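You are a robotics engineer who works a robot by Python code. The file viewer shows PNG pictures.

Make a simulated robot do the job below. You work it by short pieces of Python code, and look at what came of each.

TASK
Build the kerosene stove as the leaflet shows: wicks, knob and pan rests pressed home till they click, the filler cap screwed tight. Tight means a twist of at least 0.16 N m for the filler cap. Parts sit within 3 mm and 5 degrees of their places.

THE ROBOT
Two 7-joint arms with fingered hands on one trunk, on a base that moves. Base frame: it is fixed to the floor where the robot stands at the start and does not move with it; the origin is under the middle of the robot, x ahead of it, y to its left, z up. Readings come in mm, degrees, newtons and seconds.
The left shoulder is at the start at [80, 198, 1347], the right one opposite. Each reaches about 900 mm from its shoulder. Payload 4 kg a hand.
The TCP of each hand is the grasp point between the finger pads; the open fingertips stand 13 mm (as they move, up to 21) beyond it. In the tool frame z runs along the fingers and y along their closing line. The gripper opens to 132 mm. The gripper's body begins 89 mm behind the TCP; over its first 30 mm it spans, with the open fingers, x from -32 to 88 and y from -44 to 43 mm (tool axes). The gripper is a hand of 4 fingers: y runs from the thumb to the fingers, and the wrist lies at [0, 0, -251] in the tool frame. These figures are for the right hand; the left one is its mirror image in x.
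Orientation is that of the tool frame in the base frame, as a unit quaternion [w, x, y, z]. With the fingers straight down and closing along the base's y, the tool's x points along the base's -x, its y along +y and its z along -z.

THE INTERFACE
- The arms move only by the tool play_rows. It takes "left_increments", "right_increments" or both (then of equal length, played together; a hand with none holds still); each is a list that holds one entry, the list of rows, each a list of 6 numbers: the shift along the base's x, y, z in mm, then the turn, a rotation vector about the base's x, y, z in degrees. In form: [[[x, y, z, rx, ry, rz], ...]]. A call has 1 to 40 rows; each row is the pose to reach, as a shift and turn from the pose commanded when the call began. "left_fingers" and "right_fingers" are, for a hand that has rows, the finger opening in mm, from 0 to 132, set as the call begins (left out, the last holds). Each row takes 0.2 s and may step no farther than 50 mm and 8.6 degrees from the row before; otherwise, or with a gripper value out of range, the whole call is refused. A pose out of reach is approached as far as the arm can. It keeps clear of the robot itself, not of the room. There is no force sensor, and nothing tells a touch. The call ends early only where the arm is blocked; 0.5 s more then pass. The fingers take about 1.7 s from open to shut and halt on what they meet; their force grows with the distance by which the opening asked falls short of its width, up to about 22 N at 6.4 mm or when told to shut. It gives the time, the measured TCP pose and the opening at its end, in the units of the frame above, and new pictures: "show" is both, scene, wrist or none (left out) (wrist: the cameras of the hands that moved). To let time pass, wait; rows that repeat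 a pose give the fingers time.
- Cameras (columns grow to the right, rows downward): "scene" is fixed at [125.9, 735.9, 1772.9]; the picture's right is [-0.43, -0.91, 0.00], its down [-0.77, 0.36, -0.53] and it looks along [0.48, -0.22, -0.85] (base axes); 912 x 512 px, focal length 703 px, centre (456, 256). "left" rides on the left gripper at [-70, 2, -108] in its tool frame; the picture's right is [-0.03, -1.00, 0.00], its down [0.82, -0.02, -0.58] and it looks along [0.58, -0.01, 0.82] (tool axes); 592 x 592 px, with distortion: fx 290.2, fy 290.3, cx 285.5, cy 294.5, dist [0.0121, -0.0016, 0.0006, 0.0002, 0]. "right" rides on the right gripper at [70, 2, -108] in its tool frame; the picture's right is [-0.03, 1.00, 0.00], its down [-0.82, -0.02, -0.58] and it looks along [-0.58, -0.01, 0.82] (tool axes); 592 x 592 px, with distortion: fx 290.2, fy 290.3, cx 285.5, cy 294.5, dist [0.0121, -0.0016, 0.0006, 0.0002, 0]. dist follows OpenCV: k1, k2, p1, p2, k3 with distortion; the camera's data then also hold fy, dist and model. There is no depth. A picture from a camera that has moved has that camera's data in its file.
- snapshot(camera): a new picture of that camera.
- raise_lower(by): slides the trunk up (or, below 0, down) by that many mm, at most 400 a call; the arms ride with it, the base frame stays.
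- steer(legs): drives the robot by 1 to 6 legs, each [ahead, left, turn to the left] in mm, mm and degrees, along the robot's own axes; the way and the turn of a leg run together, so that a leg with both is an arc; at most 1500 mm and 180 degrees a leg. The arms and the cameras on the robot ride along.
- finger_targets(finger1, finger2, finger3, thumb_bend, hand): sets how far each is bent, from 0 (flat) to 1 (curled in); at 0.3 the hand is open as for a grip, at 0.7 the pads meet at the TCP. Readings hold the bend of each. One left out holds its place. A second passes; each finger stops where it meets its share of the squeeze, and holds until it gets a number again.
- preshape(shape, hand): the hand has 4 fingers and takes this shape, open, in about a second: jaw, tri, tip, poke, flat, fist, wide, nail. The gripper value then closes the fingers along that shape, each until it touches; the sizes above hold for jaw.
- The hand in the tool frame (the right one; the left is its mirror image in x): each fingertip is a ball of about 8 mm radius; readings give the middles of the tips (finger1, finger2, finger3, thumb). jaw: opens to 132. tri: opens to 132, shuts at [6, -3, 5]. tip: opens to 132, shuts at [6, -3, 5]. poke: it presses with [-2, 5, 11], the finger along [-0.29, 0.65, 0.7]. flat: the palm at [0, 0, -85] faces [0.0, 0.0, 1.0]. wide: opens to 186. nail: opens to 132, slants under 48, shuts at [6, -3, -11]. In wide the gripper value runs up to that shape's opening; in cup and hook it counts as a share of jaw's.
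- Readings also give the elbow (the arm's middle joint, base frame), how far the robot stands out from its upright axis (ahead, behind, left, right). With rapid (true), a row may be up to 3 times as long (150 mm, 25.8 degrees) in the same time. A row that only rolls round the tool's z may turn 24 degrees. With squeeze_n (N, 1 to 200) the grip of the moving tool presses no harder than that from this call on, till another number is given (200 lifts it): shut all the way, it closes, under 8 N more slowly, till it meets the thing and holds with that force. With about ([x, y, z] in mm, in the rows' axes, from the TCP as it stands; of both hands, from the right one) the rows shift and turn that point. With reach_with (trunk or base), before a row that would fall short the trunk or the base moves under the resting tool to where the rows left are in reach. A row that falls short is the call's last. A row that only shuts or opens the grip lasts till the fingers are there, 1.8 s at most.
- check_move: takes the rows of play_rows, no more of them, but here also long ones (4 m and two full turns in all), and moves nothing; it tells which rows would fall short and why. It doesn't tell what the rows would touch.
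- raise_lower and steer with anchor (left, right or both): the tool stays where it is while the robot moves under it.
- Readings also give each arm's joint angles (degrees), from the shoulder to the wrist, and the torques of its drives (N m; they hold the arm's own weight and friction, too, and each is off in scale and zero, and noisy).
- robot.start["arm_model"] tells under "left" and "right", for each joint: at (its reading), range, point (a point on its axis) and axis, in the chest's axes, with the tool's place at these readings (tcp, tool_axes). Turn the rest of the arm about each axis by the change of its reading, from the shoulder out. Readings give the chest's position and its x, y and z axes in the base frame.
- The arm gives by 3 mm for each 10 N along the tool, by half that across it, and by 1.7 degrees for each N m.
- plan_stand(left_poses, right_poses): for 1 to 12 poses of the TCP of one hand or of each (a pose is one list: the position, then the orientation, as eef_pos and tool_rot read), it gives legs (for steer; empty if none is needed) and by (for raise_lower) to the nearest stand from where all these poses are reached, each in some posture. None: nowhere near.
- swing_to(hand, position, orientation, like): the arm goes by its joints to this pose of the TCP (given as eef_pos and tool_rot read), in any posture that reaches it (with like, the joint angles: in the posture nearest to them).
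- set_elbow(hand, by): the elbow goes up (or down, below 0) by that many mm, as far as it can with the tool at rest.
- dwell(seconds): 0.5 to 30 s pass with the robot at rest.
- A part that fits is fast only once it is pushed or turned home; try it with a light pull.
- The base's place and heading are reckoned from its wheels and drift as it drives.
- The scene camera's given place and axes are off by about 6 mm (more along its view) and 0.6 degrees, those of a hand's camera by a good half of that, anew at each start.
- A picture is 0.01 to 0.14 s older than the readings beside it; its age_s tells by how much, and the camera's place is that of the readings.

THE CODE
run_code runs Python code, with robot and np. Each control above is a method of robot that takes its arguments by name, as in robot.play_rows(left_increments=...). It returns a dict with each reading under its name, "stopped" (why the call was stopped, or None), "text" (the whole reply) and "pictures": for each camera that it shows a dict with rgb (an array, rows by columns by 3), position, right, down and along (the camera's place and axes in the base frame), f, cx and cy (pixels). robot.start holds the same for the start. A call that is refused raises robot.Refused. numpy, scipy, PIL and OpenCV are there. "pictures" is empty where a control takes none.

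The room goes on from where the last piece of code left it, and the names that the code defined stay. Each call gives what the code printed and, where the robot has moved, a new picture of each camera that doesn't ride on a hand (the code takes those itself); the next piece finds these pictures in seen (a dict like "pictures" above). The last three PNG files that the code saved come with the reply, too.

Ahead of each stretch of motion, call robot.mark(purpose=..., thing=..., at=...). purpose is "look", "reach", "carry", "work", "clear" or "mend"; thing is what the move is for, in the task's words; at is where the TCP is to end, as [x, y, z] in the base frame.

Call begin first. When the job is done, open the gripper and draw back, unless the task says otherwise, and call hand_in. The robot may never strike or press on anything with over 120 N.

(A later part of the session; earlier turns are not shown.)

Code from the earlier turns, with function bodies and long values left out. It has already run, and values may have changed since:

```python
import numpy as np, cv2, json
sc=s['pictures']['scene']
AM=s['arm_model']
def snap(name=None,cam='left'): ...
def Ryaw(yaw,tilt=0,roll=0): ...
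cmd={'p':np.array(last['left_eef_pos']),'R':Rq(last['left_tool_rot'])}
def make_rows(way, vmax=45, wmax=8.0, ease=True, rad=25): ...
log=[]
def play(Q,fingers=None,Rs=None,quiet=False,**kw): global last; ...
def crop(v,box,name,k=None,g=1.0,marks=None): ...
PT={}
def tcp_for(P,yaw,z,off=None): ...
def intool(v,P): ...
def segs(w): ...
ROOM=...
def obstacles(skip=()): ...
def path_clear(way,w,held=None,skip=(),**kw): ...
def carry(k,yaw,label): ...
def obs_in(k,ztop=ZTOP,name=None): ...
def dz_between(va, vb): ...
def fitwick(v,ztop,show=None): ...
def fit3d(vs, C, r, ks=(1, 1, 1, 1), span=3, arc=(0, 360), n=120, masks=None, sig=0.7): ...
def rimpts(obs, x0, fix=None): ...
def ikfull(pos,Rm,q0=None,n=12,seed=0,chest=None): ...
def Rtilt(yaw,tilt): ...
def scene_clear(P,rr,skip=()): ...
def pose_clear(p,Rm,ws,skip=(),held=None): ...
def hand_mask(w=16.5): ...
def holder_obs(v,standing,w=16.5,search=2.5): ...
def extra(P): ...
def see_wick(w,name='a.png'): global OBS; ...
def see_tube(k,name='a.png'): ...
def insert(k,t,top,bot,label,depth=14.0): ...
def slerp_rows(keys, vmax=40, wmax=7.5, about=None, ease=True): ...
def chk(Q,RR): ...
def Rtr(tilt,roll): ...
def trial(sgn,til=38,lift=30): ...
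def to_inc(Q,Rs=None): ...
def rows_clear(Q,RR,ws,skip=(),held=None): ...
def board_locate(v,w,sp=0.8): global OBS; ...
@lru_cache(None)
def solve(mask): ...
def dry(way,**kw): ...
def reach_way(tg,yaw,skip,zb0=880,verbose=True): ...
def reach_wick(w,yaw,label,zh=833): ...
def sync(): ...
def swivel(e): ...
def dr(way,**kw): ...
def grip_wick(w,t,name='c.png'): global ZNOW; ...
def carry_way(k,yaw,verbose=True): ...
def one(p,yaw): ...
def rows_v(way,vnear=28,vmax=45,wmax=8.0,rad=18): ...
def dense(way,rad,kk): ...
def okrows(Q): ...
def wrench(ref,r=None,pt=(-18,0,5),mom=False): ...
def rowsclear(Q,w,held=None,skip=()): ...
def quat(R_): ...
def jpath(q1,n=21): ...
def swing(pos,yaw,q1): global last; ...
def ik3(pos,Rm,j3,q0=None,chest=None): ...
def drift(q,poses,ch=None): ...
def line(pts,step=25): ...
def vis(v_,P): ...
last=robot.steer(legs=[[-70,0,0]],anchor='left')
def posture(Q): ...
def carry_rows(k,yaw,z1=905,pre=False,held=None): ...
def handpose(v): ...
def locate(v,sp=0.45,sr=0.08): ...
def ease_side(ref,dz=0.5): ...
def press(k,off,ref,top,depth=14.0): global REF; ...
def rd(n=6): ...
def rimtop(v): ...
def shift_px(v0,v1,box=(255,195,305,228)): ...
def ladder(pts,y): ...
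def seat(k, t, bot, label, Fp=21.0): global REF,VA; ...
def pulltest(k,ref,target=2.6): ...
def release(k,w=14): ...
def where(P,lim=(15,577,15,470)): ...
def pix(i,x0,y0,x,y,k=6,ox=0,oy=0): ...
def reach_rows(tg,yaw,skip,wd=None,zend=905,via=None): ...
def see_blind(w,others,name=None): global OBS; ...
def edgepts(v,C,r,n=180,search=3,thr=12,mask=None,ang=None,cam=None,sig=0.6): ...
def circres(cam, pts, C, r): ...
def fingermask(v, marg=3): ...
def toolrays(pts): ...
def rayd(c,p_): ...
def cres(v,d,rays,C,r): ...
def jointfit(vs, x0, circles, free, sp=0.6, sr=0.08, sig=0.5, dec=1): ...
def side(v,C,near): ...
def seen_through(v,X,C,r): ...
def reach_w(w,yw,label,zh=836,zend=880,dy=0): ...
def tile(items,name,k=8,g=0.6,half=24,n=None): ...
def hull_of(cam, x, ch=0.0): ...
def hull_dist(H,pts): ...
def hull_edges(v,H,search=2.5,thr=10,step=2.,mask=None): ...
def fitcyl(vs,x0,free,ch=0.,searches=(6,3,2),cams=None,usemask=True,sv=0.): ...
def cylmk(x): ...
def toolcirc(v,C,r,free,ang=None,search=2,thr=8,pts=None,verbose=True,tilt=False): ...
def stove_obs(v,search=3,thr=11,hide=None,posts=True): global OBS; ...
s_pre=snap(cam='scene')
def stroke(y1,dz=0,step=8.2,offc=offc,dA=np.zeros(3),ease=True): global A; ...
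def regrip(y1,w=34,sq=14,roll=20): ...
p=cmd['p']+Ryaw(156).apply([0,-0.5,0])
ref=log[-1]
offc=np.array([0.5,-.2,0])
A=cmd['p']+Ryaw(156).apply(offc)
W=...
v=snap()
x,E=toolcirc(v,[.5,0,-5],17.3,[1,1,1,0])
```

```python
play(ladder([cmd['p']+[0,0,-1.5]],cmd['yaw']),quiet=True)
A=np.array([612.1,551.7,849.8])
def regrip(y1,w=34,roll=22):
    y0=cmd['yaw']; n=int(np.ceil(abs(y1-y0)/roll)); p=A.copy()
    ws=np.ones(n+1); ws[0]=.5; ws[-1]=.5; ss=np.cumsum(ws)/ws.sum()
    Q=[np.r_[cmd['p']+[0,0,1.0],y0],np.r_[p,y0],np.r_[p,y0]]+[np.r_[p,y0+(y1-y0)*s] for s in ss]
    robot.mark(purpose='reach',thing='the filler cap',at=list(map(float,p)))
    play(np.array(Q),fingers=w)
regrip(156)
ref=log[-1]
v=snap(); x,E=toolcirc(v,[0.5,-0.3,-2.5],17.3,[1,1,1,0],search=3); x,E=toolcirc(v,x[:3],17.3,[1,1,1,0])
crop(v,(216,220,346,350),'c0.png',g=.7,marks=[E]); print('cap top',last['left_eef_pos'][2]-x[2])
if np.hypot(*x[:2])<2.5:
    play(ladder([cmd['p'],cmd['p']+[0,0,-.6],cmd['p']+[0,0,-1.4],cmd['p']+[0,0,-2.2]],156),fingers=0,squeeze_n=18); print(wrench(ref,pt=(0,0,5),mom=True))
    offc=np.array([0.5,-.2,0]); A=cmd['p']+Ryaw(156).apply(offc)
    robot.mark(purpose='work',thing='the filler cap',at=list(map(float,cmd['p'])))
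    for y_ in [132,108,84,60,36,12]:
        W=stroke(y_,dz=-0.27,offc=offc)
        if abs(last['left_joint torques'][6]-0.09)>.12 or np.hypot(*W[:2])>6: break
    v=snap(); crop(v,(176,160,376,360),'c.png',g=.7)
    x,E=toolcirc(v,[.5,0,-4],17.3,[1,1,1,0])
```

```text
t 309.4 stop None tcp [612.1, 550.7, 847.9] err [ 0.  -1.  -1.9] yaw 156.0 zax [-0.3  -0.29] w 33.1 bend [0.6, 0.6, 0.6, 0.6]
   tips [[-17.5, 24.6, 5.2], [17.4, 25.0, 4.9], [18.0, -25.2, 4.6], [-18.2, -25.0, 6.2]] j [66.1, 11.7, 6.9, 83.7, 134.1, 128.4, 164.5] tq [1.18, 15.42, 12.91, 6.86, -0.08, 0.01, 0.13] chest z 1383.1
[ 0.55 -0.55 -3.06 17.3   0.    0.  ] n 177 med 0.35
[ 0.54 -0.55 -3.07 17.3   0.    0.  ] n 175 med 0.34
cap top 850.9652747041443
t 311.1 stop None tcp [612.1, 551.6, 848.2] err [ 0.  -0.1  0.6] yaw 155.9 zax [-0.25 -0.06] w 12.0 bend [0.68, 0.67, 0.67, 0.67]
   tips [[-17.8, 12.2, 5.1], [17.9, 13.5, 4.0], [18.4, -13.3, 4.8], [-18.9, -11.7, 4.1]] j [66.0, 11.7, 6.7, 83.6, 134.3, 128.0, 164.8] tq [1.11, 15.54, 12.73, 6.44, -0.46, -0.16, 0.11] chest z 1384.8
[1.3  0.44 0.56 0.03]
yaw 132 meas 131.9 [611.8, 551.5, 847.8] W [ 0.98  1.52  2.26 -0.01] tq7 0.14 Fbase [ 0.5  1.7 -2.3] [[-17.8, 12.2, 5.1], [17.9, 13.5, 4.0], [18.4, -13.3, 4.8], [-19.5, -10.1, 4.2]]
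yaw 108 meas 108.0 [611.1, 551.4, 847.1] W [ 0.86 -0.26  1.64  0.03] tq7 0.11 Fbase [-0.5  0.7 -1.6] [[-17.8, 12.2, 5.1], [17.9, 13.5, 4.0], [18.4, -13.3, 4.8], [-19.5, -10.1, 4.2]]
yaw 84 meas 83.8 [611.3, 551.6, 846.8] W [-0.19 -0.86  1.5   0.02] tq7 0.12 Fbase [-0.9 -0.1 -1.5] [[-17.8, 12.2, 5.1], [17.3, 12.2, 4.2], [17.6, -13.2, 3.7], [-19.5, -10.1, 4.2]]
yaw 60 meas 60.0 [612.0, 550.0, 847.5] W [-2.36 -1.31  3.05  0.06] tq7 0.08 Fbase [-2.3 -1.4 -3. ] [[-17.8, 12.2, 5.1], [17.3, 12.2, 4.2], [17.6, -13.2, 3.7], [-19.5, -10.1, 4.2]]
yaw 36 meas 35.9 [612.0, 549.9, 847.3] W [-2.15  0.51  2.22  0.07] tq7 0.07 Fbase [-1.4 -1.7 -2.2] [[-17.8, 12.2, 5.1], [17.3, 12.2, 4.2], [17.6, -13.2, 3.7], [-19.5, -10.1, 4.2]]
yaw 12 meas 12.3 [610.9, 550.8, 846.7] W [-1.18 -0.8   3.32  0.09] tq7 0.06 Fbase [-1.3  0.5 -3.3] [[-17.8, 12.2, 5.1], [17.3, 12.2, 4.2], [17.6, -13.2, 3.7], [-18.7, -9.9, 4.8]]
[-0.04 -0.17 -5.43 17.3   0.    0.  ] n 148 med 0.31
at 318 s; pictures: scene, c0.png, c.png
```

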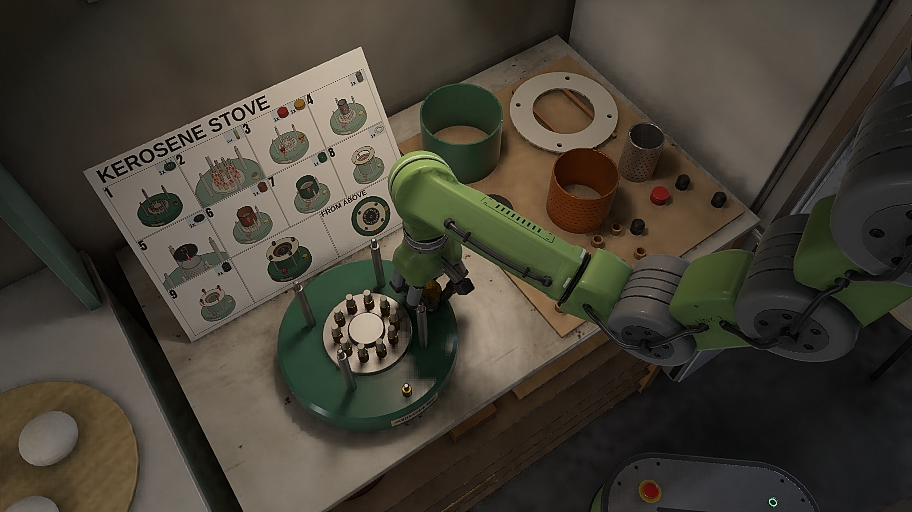

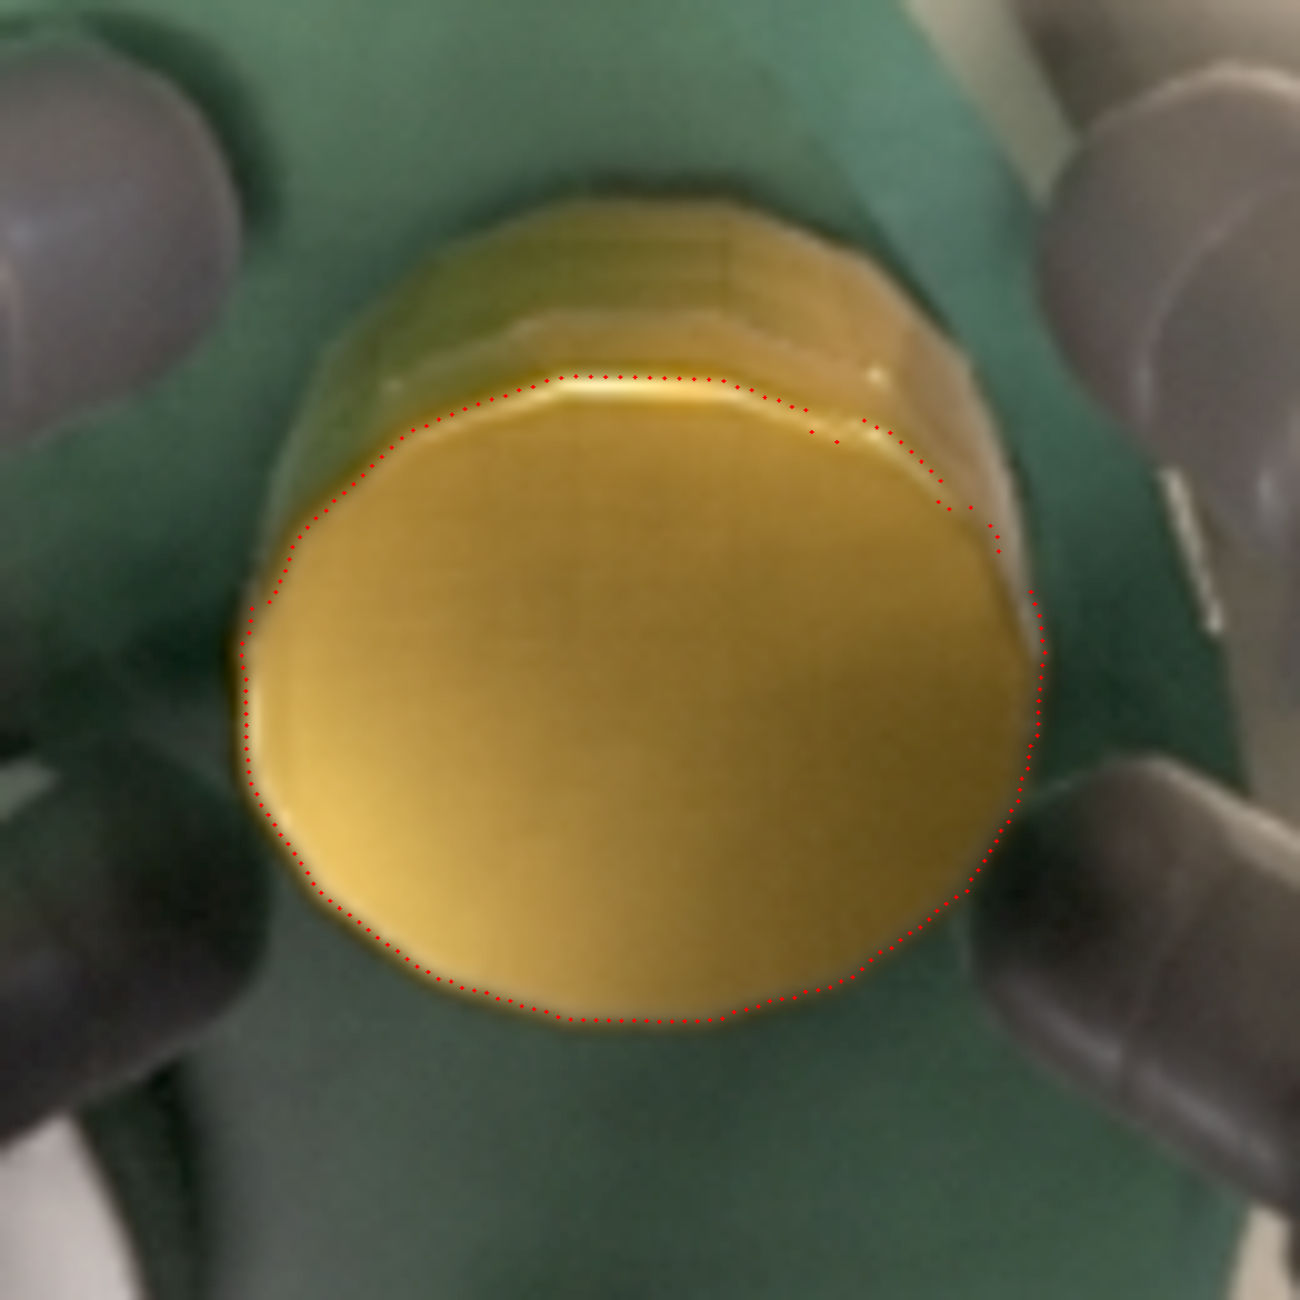

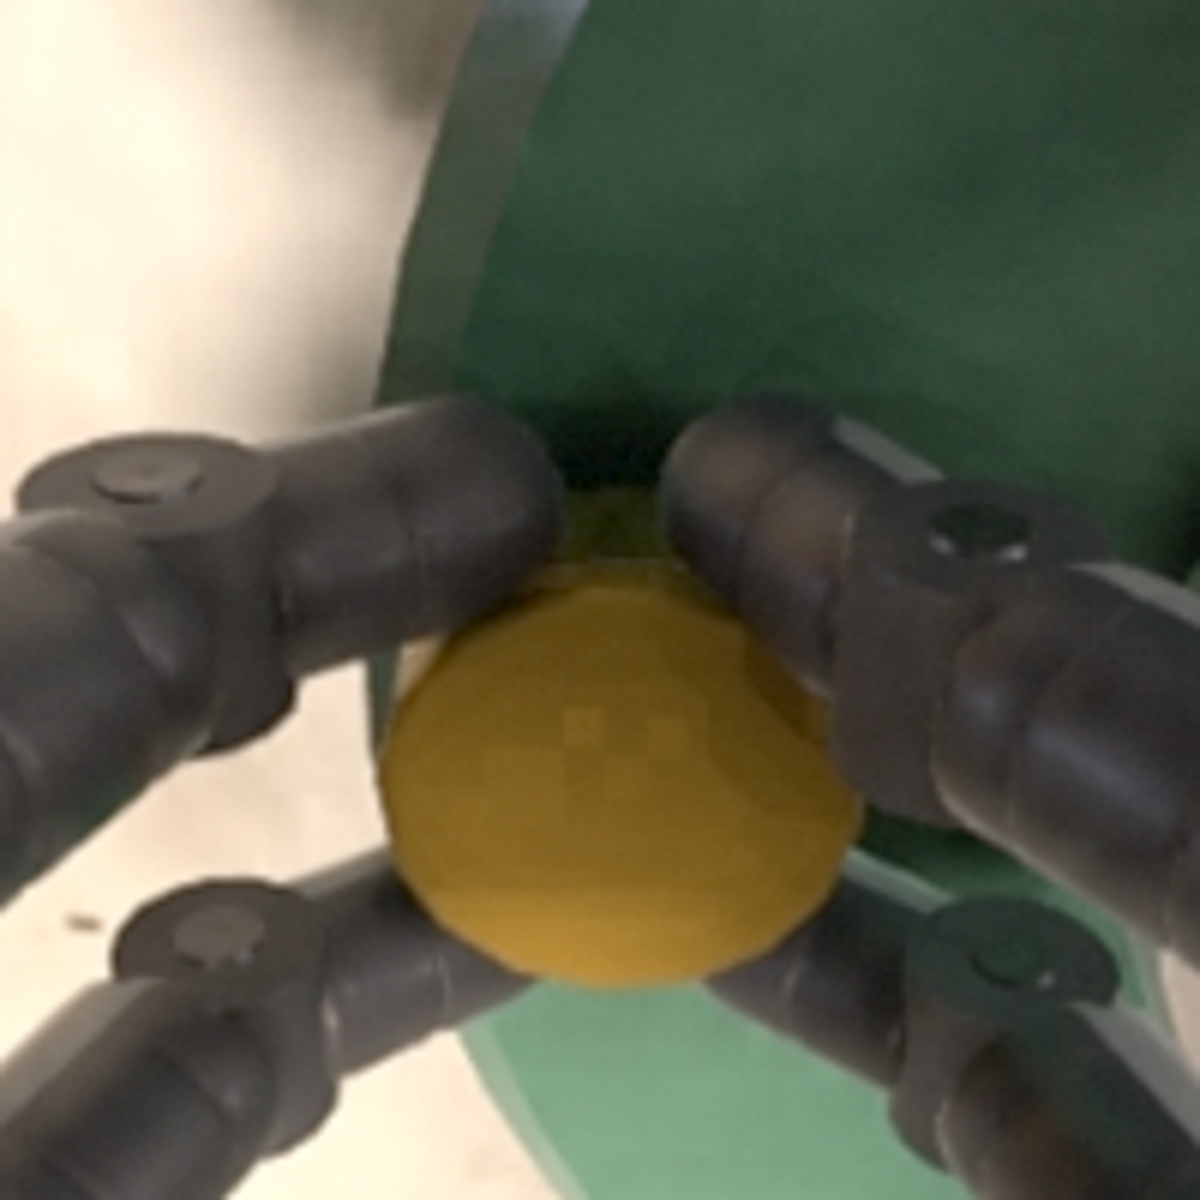

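```python
def capstroke(z0,ys,sq=18,dzs=-0.2):
    global A,ref,offc,v,x
    A=np.array([612.1,551.6,z0]); regrip(156); ref=log[-1]
    v=snap(); x,E=toolcirc(v,[0.5,-0.3,-2.5],17.3,[1,1,1,0],search=3); x,E=toolcirc(v,x[:3],17.3,[1,1,1,0]); CV.append((v,x,z0))
    crop(v,(216,220,346,350),'c0.png',g=.7,marks=[E]); print('cap top',z0-x[2])
    if np.hypot(*x[:2])>2.5: return
    play(ladder([cmd['p'],cmd['p']+[0,0,-.6],cmd['p']+[0,0,-1.4],cmd['p']+[0,0,-2.0]],156),fingers=0,squeeze_n=sq); print(wrench(ref,pt=(0,0,5),mom=True))
    offc=np.array([0.5,-.2,0]); A=cmd['p']+Ryaw(156).apply(offc)
    robot.mark(purpose='work',thing='the filler cap',at=list(map(float,cmd['p'])))
    for y_ in ys:
        W=stroke(y_,dz=dzs,offc=offc)
        if abs(last['left_joint torques'][6]-0.1)>.12 or np.hypot(*W[:2])>6: break
    v=snap(); crop(v,(176,160,376,360),'c.png',g=.7)
    x,E=toolcirc(v,[.5,0,-4],17.3,[1,1,1,0])
CV=[]
capstroke(849.3,[140,116,92,68,44,20,6])
```

```text
t 320.2 stop None tcp [611.8, 551.4, 848.8] err [-0.3 -0.2 -0.5] yaw 156.5 zax [-0.07  0.25] w 33.1 bend [0.6, 0.6, 0.6, 0.6]
   tips [[-17.9, 24.4, 5.5], [18.2, 25.0, 4.7], [17.9, -25.4, 6.1], [-18.9, -24.7, 5.8]] j [65.9, 11.2, 7.6, 84.1, 133.4, 128.9, 164.8] tq [0.9, 14.58, 13.1, 7.0, -0.04, -0.02, 0.06] chest z 1380.1
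[ 0.66 -0.55 -2.12 17.3   0.    0.  ] n 178 med 0.42
[ 0.63 -0.55 -2.15 17.3   0.    0.  ] n 176 med 0.42
cap top 851.4484669673977
t 321.7 stop None tcp [611.4, 550.8, 848.1] err [-0.7 -0.8  0.8] yaw 156.1 zax [-0.2   0.16] w 12.6 bend [0.68, 0.68, 0.68, 0.67]
   tips [[-18.1, 11.9, 3.9], [18.2, 13.4, 4.4], [18.0, -13.0, 3.2], [-20.3, -9.8, 4.0]] j [65.9, 11.2, 7.3, 83.8, 133.9, 128.3, 164.9] tq [1.12, 16.42, 13.44, 7.39, -0.17, -0.32, 0.19] chest z 1380.1
[-0.75  1.96  0.13 -0.13]
yaw 140 meas 139.9 [611.5, 551.2, 847.9] W [-1.75  1.41 -1.31  0.03] tq7 0.02 Fbase [ 2.2 -0.   1.3] [[-18.1, 11.9, 3.9], [18.2, 12.1, 4.2], [18.0, -13.0, 3.2], [-20.3, -9.8, 4.0]]
yaw 116 meas 116.0 [611.4, 551.0, 847.7] W [-1.96 -0.09 -0.76  0.02] tq7 0.03 Fbase [ 0.8 -1.8  0.8] [[-18.1, 11.9, 3.9], [18.2, 12.1, 4.2], [17.8, -12.2, 4.2], [-20.3, -9.8, 4.0]]
yaw 92 meas 92.0 [611.6, 551.4, 846.2] W [-1.47 -1.41 -1.36 -0.03] tq7 0.07 Fbase [-1.4 -1.5  1.4] [[-18.1, 11.9, 3.9], [18.2, 12.1, 4.2], [17.8, -12.2, 4.2], [-20.3, -9.8, 4.0]]
yaw 68 meas 68.1 [611.5, 551.4, 846.0] W [-1.39 -0.69  0.29 -0.03] tq7 0.08 Fbase [-1.2 -1.  -0.3] [[-18.1, 11.9, 3.9], [18.2, 12.1, 4.2], [17.8, -12.2, 4.2], [-20.0, -8.8, 4.4]]
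yaw 44 meas 43.8 [611.6, 551.4, 845.8] W [-1.55 -0.37  0.05 -0.02] tq7 0.08 Fbase [-1.4 -0.8 -0. ] [[-18.1, 11.9, 3.9], [18.2, 12.1, 4.2], [17.8, -12.2, 4.2], [-20.0, -8.8, 4.4]]
yaw 20 meas 20.5 [612.4, 549.5, 845.2] W [-2.81 -0.26 -0.58  0.21] tq7 -0.16 Fbase [-2.7 -0.7  0.6] [[-17.7, 12.5, 3.8], [18.3, 11.1, 3.0], [17.8, -12.2, 4.2], [-21.4, -9.4, 3.9]]
[-0.05 -0.16 -4.49 17.3   0.    0.  ] n 147 med 0.45
at 327 s; pictures: scene, c0.png, c.png
```

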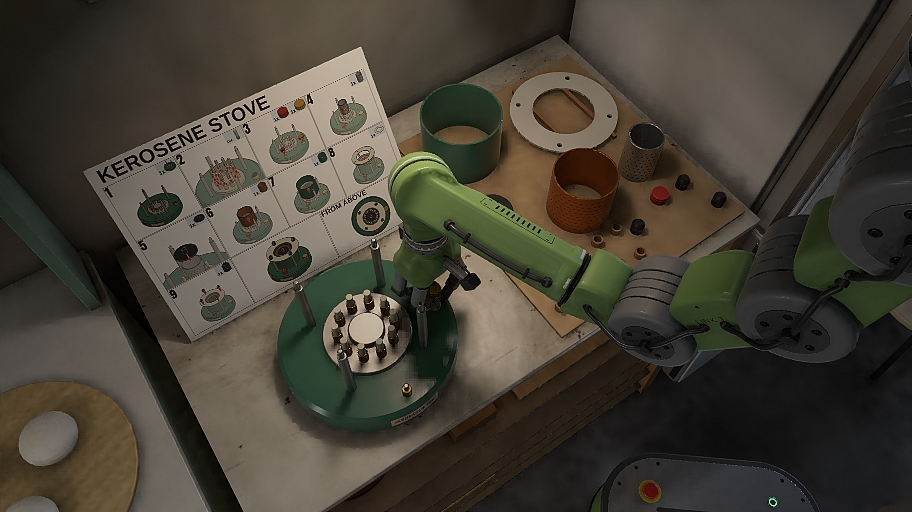

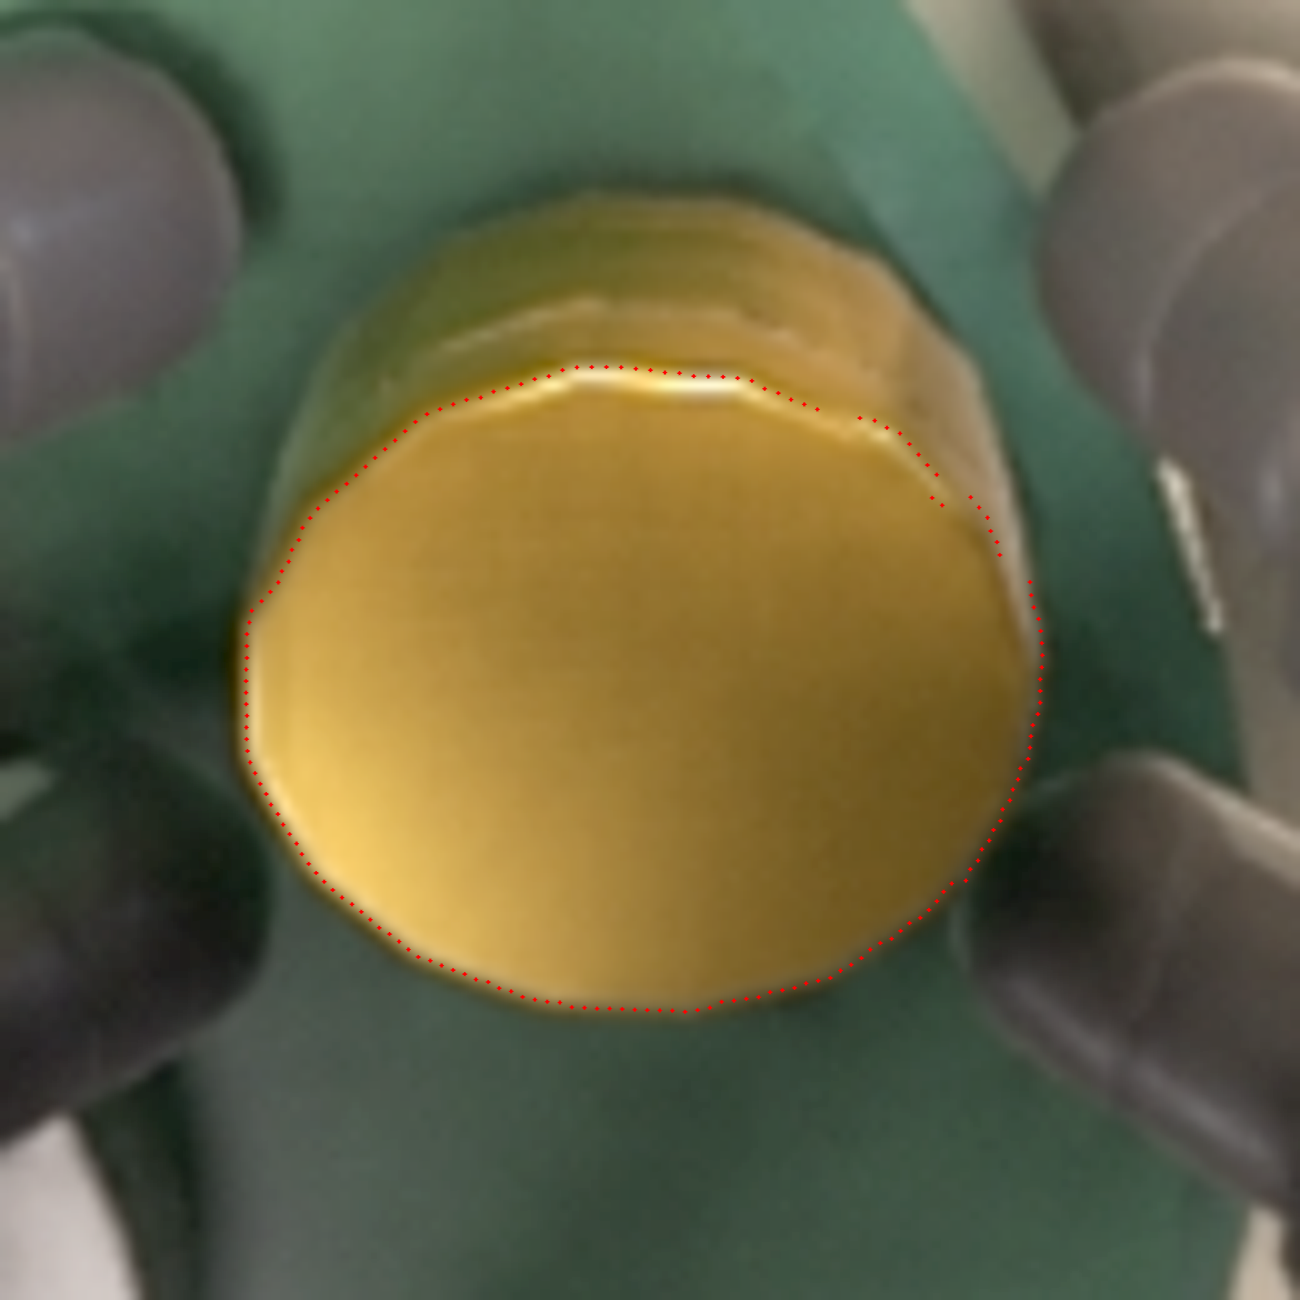

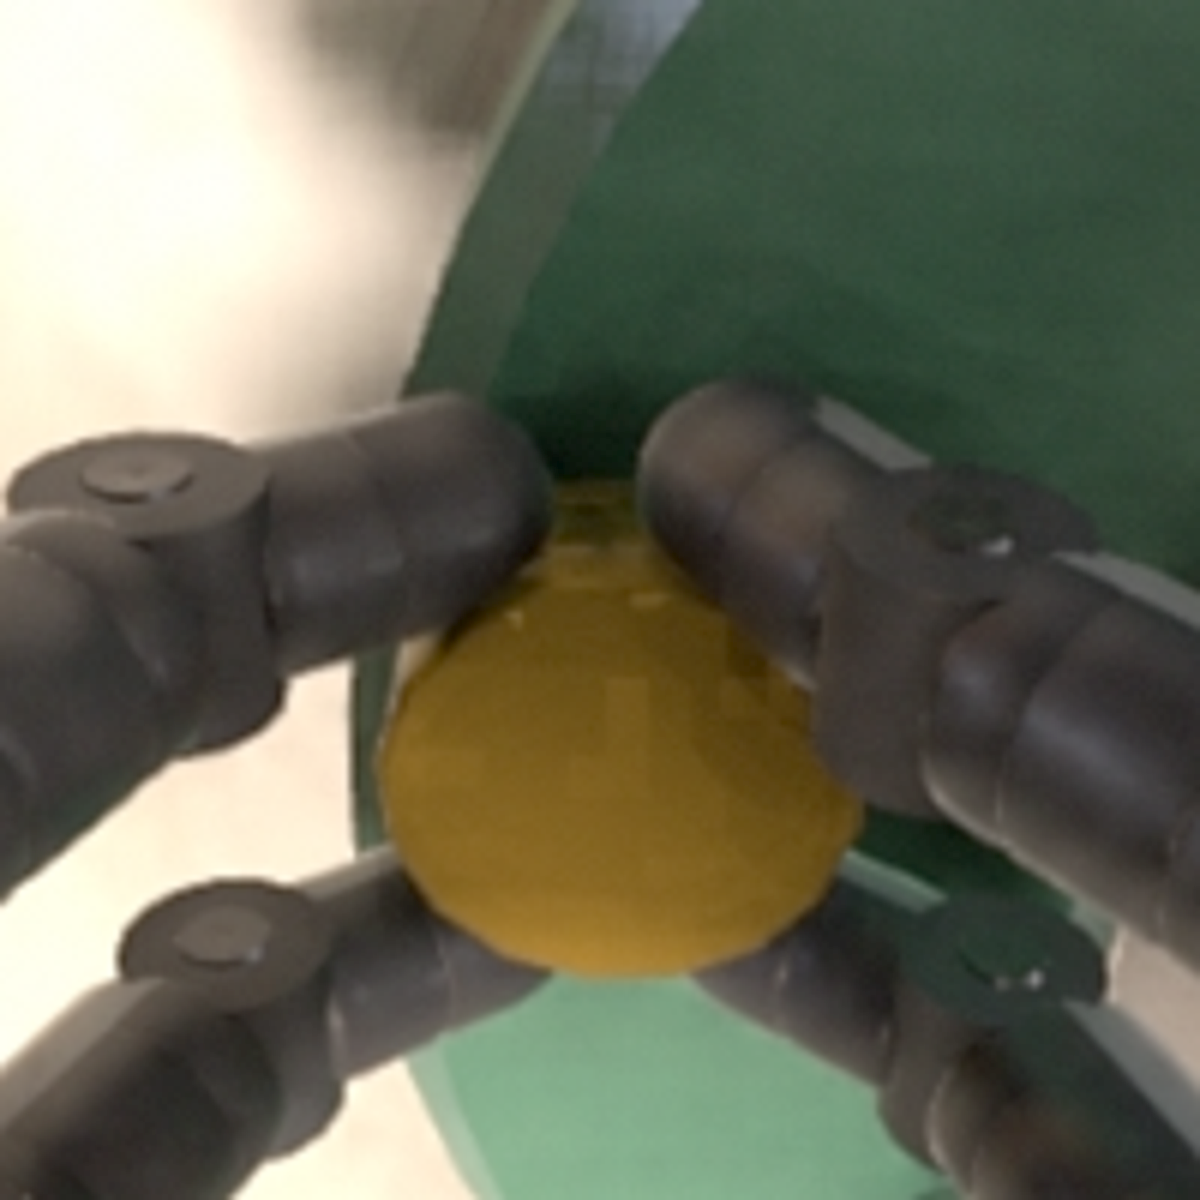

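```python
v_a=v
W=stroke(13,dz=0,offc=offc,step=4,dA=np.array([.5,0.1,0]))
v=snap(); crop(v,(176,160,376,360),'c.png',g=.7)
print(shift_px(sc,snap(cam='scene'),(275,385,400,435)), shift_px(s_pre,snap(cam='scene'),(275,385,400,435)))
print([l['left_joint torques'][6] for l in log[-40:]])
```

```text
yaw 13 meas 13.6 [612.6, 549.5, 845.1] W [-1.15 -1.63  0.12  0.24] tq7 -0.18 Fbase [-1.5  1.3 -0.1] [[-17.7, 12.5, 3.8], [18.3, 11.1, 3.0], [17.8, -12.2, 4.2], [-20.9, -9.0, 3.0]]
(array([ 0.36, -0.04]), 0.96) (array([-0.14,  0.14]), 1.0)
[0.13, 0.12, 0.1, 0.1, 0.14, 0.16, 0.09, 0.1, 0.06, 0.06, 0.09, 0.04, 0.07, 0.06, 0.1, 0.09, 0.05, 0.08, 0.1, 0.06, 0.11, 0.06, 0.1, 0.13, 0.11, 0.14, 0.11, 0.12, 0.08, 0.07, 0.06, 0.06, 0.19, 0.02, 0.03, 0.07, 0.08, 0.08, -0.16, -0.18]
at 328 s; pictures: scene, c.png
```

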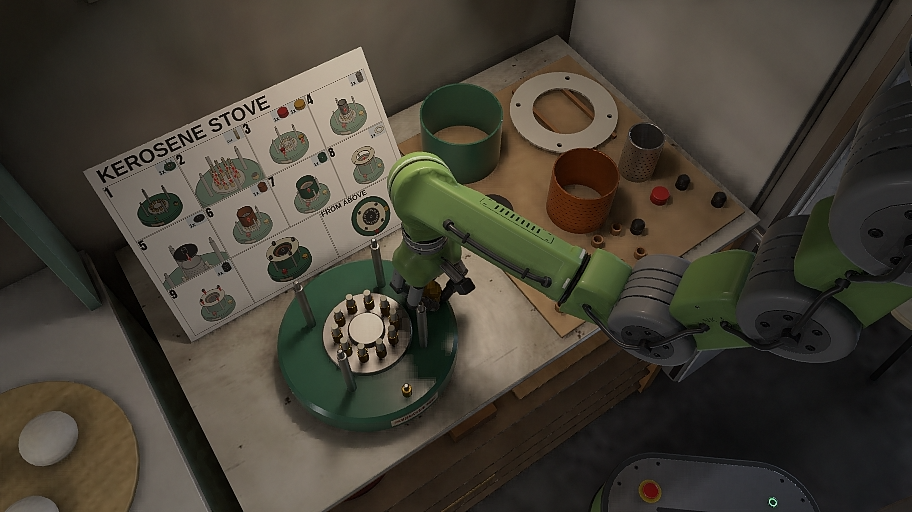

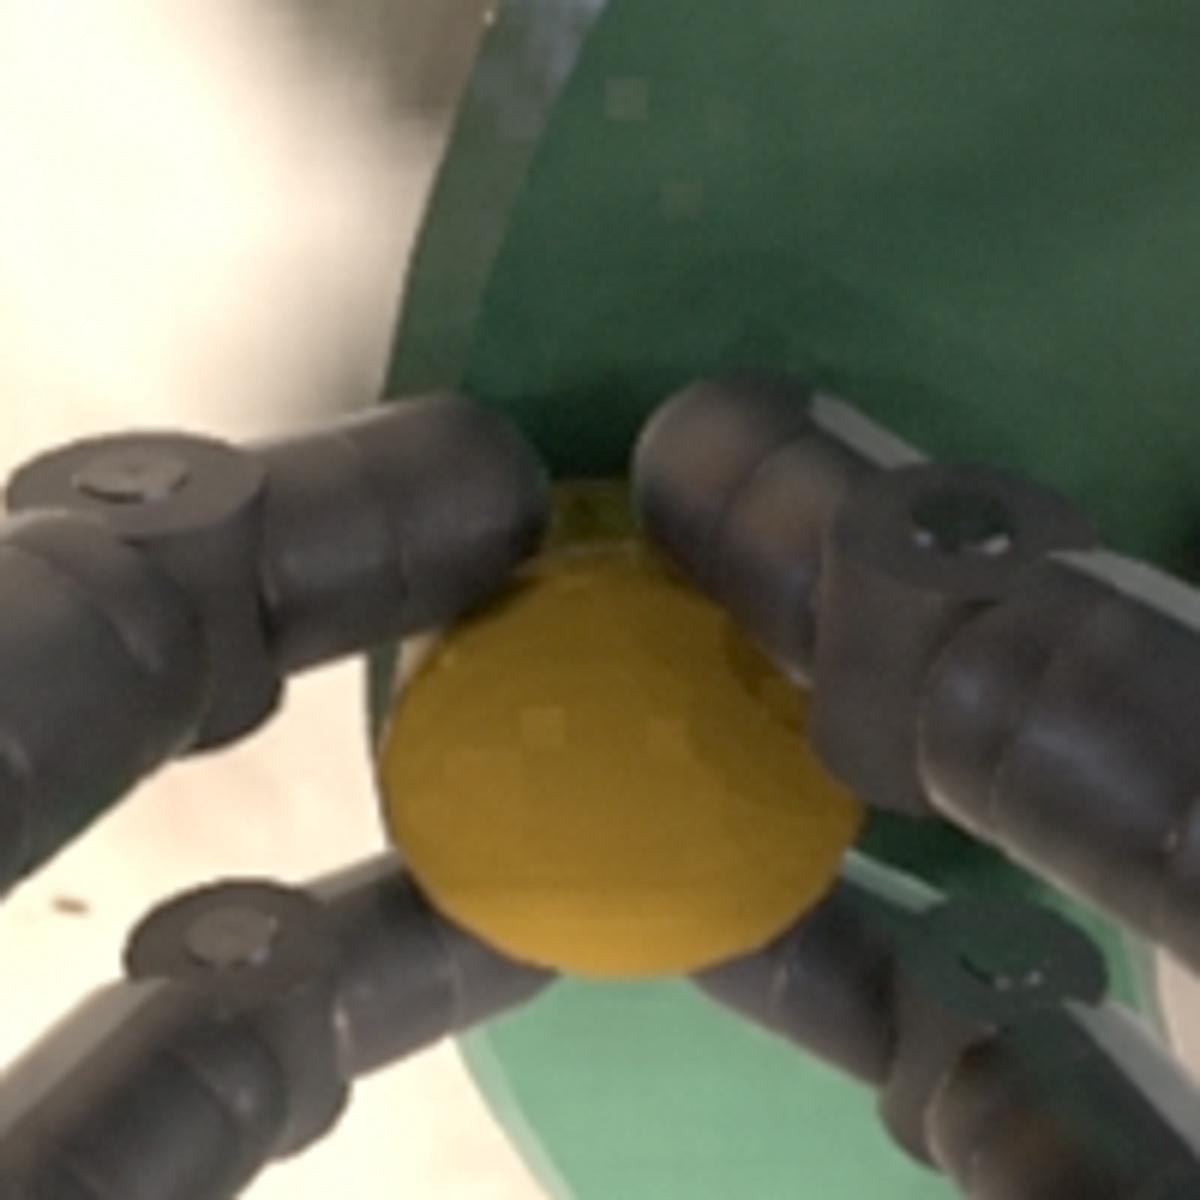

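```python
KN=np.array([639.7,107.3,803.4]); SP=PT['spindle']; PIN=np.array([-18.,0,5])
CAP=np.array([612.6,550.8,850.]); ROOM['cap']=(CAP,17.6,850.5)
for y_ in range(-170,110,10):
    a=pose_clear(tcp_for(KN,y_,803),Ryaw(y_),[44,26],skip=('knob','board','table'))[:2]; a2=pose_clear(tcp_for(KN,y_,803),Ryaw(y_),[0],skip=('knob','board','table'))[:1]
    b=pose_clear(tcp_for(SP,y_,862),Ryaw(y_),[44,26,0],skip=('spindle',))[:2]
    print(y_,a,a2,b)
```

```text
-170 [(-6.1, 'rest2'), (17.1, 'rest1')] [(9.2, 'rest2')] [(20.0, 'tank'), (28.4, 'P2')]
-160 [(-3.0, 'rest2'), (20.8, 'rest1')] [(10.3, 'rest2')] [(20.0, 'tank'), (23.8, 'P2')]
-150 [(-2.2, 'rest2'), (17.5, 'gray')] [(9.3, 'rest2')] [(14.1, 'P1'), (18.8, 'P2')]
-140 [(-9.0, 'rest2'), (10.0, 'gray')] [(2.5, 'rest2')] [(2.6, 'P1'), (14.7, 'P2')]
-130 [(-9.0, 'rest2'), (2.0, 'gray')] [(-2.9, 'rest2')] [(0.0, 'P1'), (13.7, 'P2')]
-120 [(-9.0, 'rest2'), (-5.5, 'gray')] [(-6.6, 'rest2')] [(0.0, 'P1'), (16.0, 'P2')]
-110 [(-12.0, 'gray'), (-7.8, 'rest2')] [(-7.4, 'rest2')] [(0.0, 'P1'), (9.0, 'P2')]
-100 [(-12.0, 'gray'), (-2.9, 'rest2')] [(-8.1, 'gray')] [(2.5, 'P2'), (4.3, 'P1')]
-90 [(-12.0, 'gray'), (3.6, 'rest2')] [(-8.8, 'gray')] [(1.7, 'P2'), (11.0, 'U5')]
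-80 [(-12.0, 'gray'), (5.8, 'rest2')] [(-7.3, 'gray')] [(2.3, 'P2'), (9.7, 'U5')]
-70 [(-12.0, 'gray'), (-0.9, 'rest2')] [(-12.0, 'gray')] [(9.6, 'P2'), (11.5, 'U6')]
-60 [(-12.0, 'gray'), (-6.3, 'rest2')] [(-12.0, 'gray')] [(8.2, 'U5'), (8.5, 'U6')]
-50 [(-12.0, 'gray'), (-9.0, 'rest2')] [(-12.0, 'gray')] [(0.1, 'U5'), (11.0, 'U6')]
-40 [(-12.0, 'gray'), (-9.0, 'rest2')] [(-12.0, 'gray')] [(-3.0, 'U5'), (15.1, 'P1')]
-30 [(-12.0, 'gray'), (-9.0, 'rest2')] [(-12.0, 'gray')] [(2.1, 'U5'), (9.7, 'U4')]
-20 [(-9.0, 'gray'), (-4.9, 'rest2')] [(-9.8, 'gray')] [(8.8, 'U5'), (8.9, 'U4')]
-10 [(-2.8, 'gray'), (-1.3, 'rest2')] [(-4.8, 'gray')] [(7.2, 'P2'), (10.0, 'P1')]
0 [(-5.4, 'rest2'), (0.8, 'gray')] [(-3.3, 'gray')] [(1.5, 'P2'), (3.1, 'P1')]
10 [(-6.1, 'rest2'), (-4.7, 'gray')] [(-6.0, 'gray')] [(1.2, 'P2'), (1.5, 'P1')]
20 [(-11.8, 'gray'), (-3.0, 'rest2')] [(-12.0, 'gray')] [(1.7, 'P1'), (4.5, 'P2')]
30 [(-12.0, 'gray'), (2.8, 'rest2')] [(-12.0, 'gray')] [(8.7, 'P1'), (11.7, 'U6')]
40 [(-12.0, 'gray'), (9.6, 'rest2')] [(-12.0, 'gray')] [(7.1, 'U5'), (8.5, 'U6')]
50 [(-12.0, 'gray'), (15.1, 'rest1')] [(-12.0, 'gray')] [(0.2, 'U5'), (10.8, 'U6')]
60 [(-12.0, 'gray'), (9.0, 'rest1')] [(-12.0, 'gray')] [(-3.0, 'U5'), (15.7, 'U4')]
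70 [(-12.0, 'gray'), (7.0, 'rest1')] [(-9.7, 'gray')] [(1.9, 'U5'), (9.9, 'U4')]
80 [(-12.0, 'gray'), (10.0, 'rest1')] [(-8.1, 'gray')] [(8.8, 'U4'), (10.5, 'U5')]
90 [(-12.0, 'gray'), (16.3, 'rest1')] [(-8.8, 'gray')] [(7.9, 'P1'), (11.0, 'U5')]
100 [(-12.0, 'gray'), (22.3, 'rest1')] [(-7.3, 'gray')] [(1.5, 'P1'), (9.7, 'U5')]
at 328 s; pictures: none, as the robot has not moved
```

```python
FAR=np.array([18.,0,5])
for y_ in range(-80,30,10):
    a=pose_clear(tcp_for(KN,y_,803,FAR),Ryaw(y_),[44,20],skip=('knob','board','table'))[:3]
    b=pose_clear(tcp_for(SP,y_,862,FAR),Ryaw(y_),[44,20],skip=('spindle','tank'))[:3]
    print(y_,a,b)
print(AM['left']['range'])
```

```text
-80 [(-12.0, 'gray'), (12.0, 'orange'), (22.0, 'rest1')] [(1.5, 'P1'), (9.7, 'U5'), (20.5, 'U4')]
-70 [(-9.8, 'gray'), (18.7, 'orange'), (26.7, 'rest1')] [(1.3, 'P1'), (11.8, 'U5'), (22.0, 'U4')]
-60 [(-2.8, 'gray'), (18.6, 'orange'), (29.2, 'rest2')] [(3.8, 'P1'), (16.7, 'U5'), (21.5, 'U4')]
-50 [(4.9, 'gray'), (18.7, 'orange'), (24.3, 'rest2')] [(11.1, 'P1'), (23.2, 'U5'), (23.7, 'U4')]
-40 [(12.9, 'gray'), (18.8, 'rest2'), (20.6, 'rest1')] [(15.1, 'P1'), (28.3, 'U4'), (30.4, 'U5')]
-30 [(11.8, 'rest2'), (14.5, 'rest1'), (19.8, 'gray')] [(13.7, 'P1'), (34.5, 'U4'), (37.9, 'U5')]
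-20 [(4.9, 'rest2'), (8.8, 'rest1'), (24.8, 'gray')] [(15.5, 'P1'), (41.5, 'U4'), (44.4, 'U5')]
-10 [(-1.3, 'rest2'), (7.1, 'rest1'), (27.2, 'gray')] [(20.2, 'P1'), (43.0, 'P2'), (48.9, 'U4')]
0 [(-5.4, 'rest2'), (10.3, 'rest1'), (27.0, 'rest3')] [(24.7, 'P1'), (35.2, 'P2'), (54.3, 'U5')]
10 [(-6.1, 'rest2'), (17.1, 'rest1'), (25.3, 'rest3')] [(28.4, 'P2'), (30.0, 'P1'), (56.6, 'U5')]
20 [(-3.0, 'rest2'), (20.8, 'rest1'), (23.6, 'gray')] [(23.8, 'P2'), (37.2, 'P1'), (53.5, 'U5')]
[[-107.0, 107.0], [-66.0, 124.0], [-26.0, 95.0], [2.0, 147.0], [-164.0, 164.0], [-164.0, 164.0], [-172.0, 172.0]]
at 328 s; pictures: none, as the robot has not moved
```

```python
y=-34; tg=tcp_for(KN,y,836,FAR); p0=cmd['p'].copy()
way=[(p0+[0,0,32],13),(np.array([606,480,912.]),5),(np.array([600,200,914.]),-28),(np.r_[tg[:2],890],y),(tg,y)]
Q=make_rows(way,rad=22); print(len(Q),rowsclear(Q,[34,44],skip=('neck','cap','tank')),okrows(Q),posture(Q))
print(rowsclear(Q[:6],[34],skip=('neck','tank')))
```

```text
14 [(7.1, 'U8'), (11.4, 'U7'), (14.5, 'orange'), (15.4, 'P2')] ok zone j1-3 [ 33. -15.  35.] | j4 min 78 j6 max 151 j7 8..39 | end [  3.   5.  13.  82. 136. 126.  39.]
[(4.1, 'cap'), (9.5, 'U8'), (13.6, 'U7'), (15.4, 'P2')]
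at 328 s; pictures: scene
```

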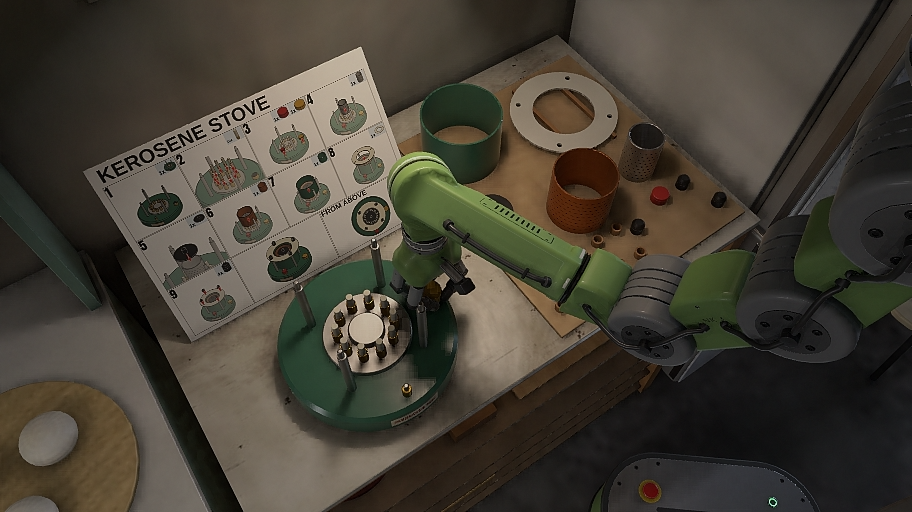

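```python
robot.mark(purpose='clear',thing='the filler cap',at=list(map(float,p0+[0,0,30])))
play(ladder([p0,p0+[0,0,1],p0+[0,0,12],p0+[0,0,30]],13),fingers=34,quiet=True)
v_capdone=snap()
robot.mark(purpose='reach',thing='the knob',at=list(map(float,np.r_[tg[:2],803])))
way=[(np.array([606,480,914.]),5),(np.array([598,200,916.]),-28),(np.r_[tg[:2],890],y),(tg,y)]
Q=make_rows(way,rad=22); print(rowsclear(Q,[34,44],skip=('neck','tank')))
play(Q,fingers=44)
v=snap('a.png'); crop(v_capdone,(146,100,406,360),'b.png',g=.7); print(intool(v,KN))
```

```text
[(13.7, 'U8'), (15.9, 'cap'), (16.2, 'orange'), (16.8, 'P2')]
t 334.1 stop None tcp [625.5, 117.5, 837.4] err [0.72 0.13 1.4 ] yaw -33.8 zax [-0.22  0.07] w 44.0 bend [0.57, 0.56, 0.57, 0.57]
   tips [[-17.8, 30.0, 5.0], [17.8, 30.5, 5.6], [18.2, -29.9, 5.4], [-19.6, -30.2, 5.6]] j [3.4, 3.8, 14.9, 82.3, 135.6, 126.0, 38.9] tq [1.08, 13.0, 13.02, 7.19, -0.18, 0.15, 0.05] chest z 1380.2
[16.72  1.52 33.36]
at 334 s; pictures: scene, a.png, b.png
```

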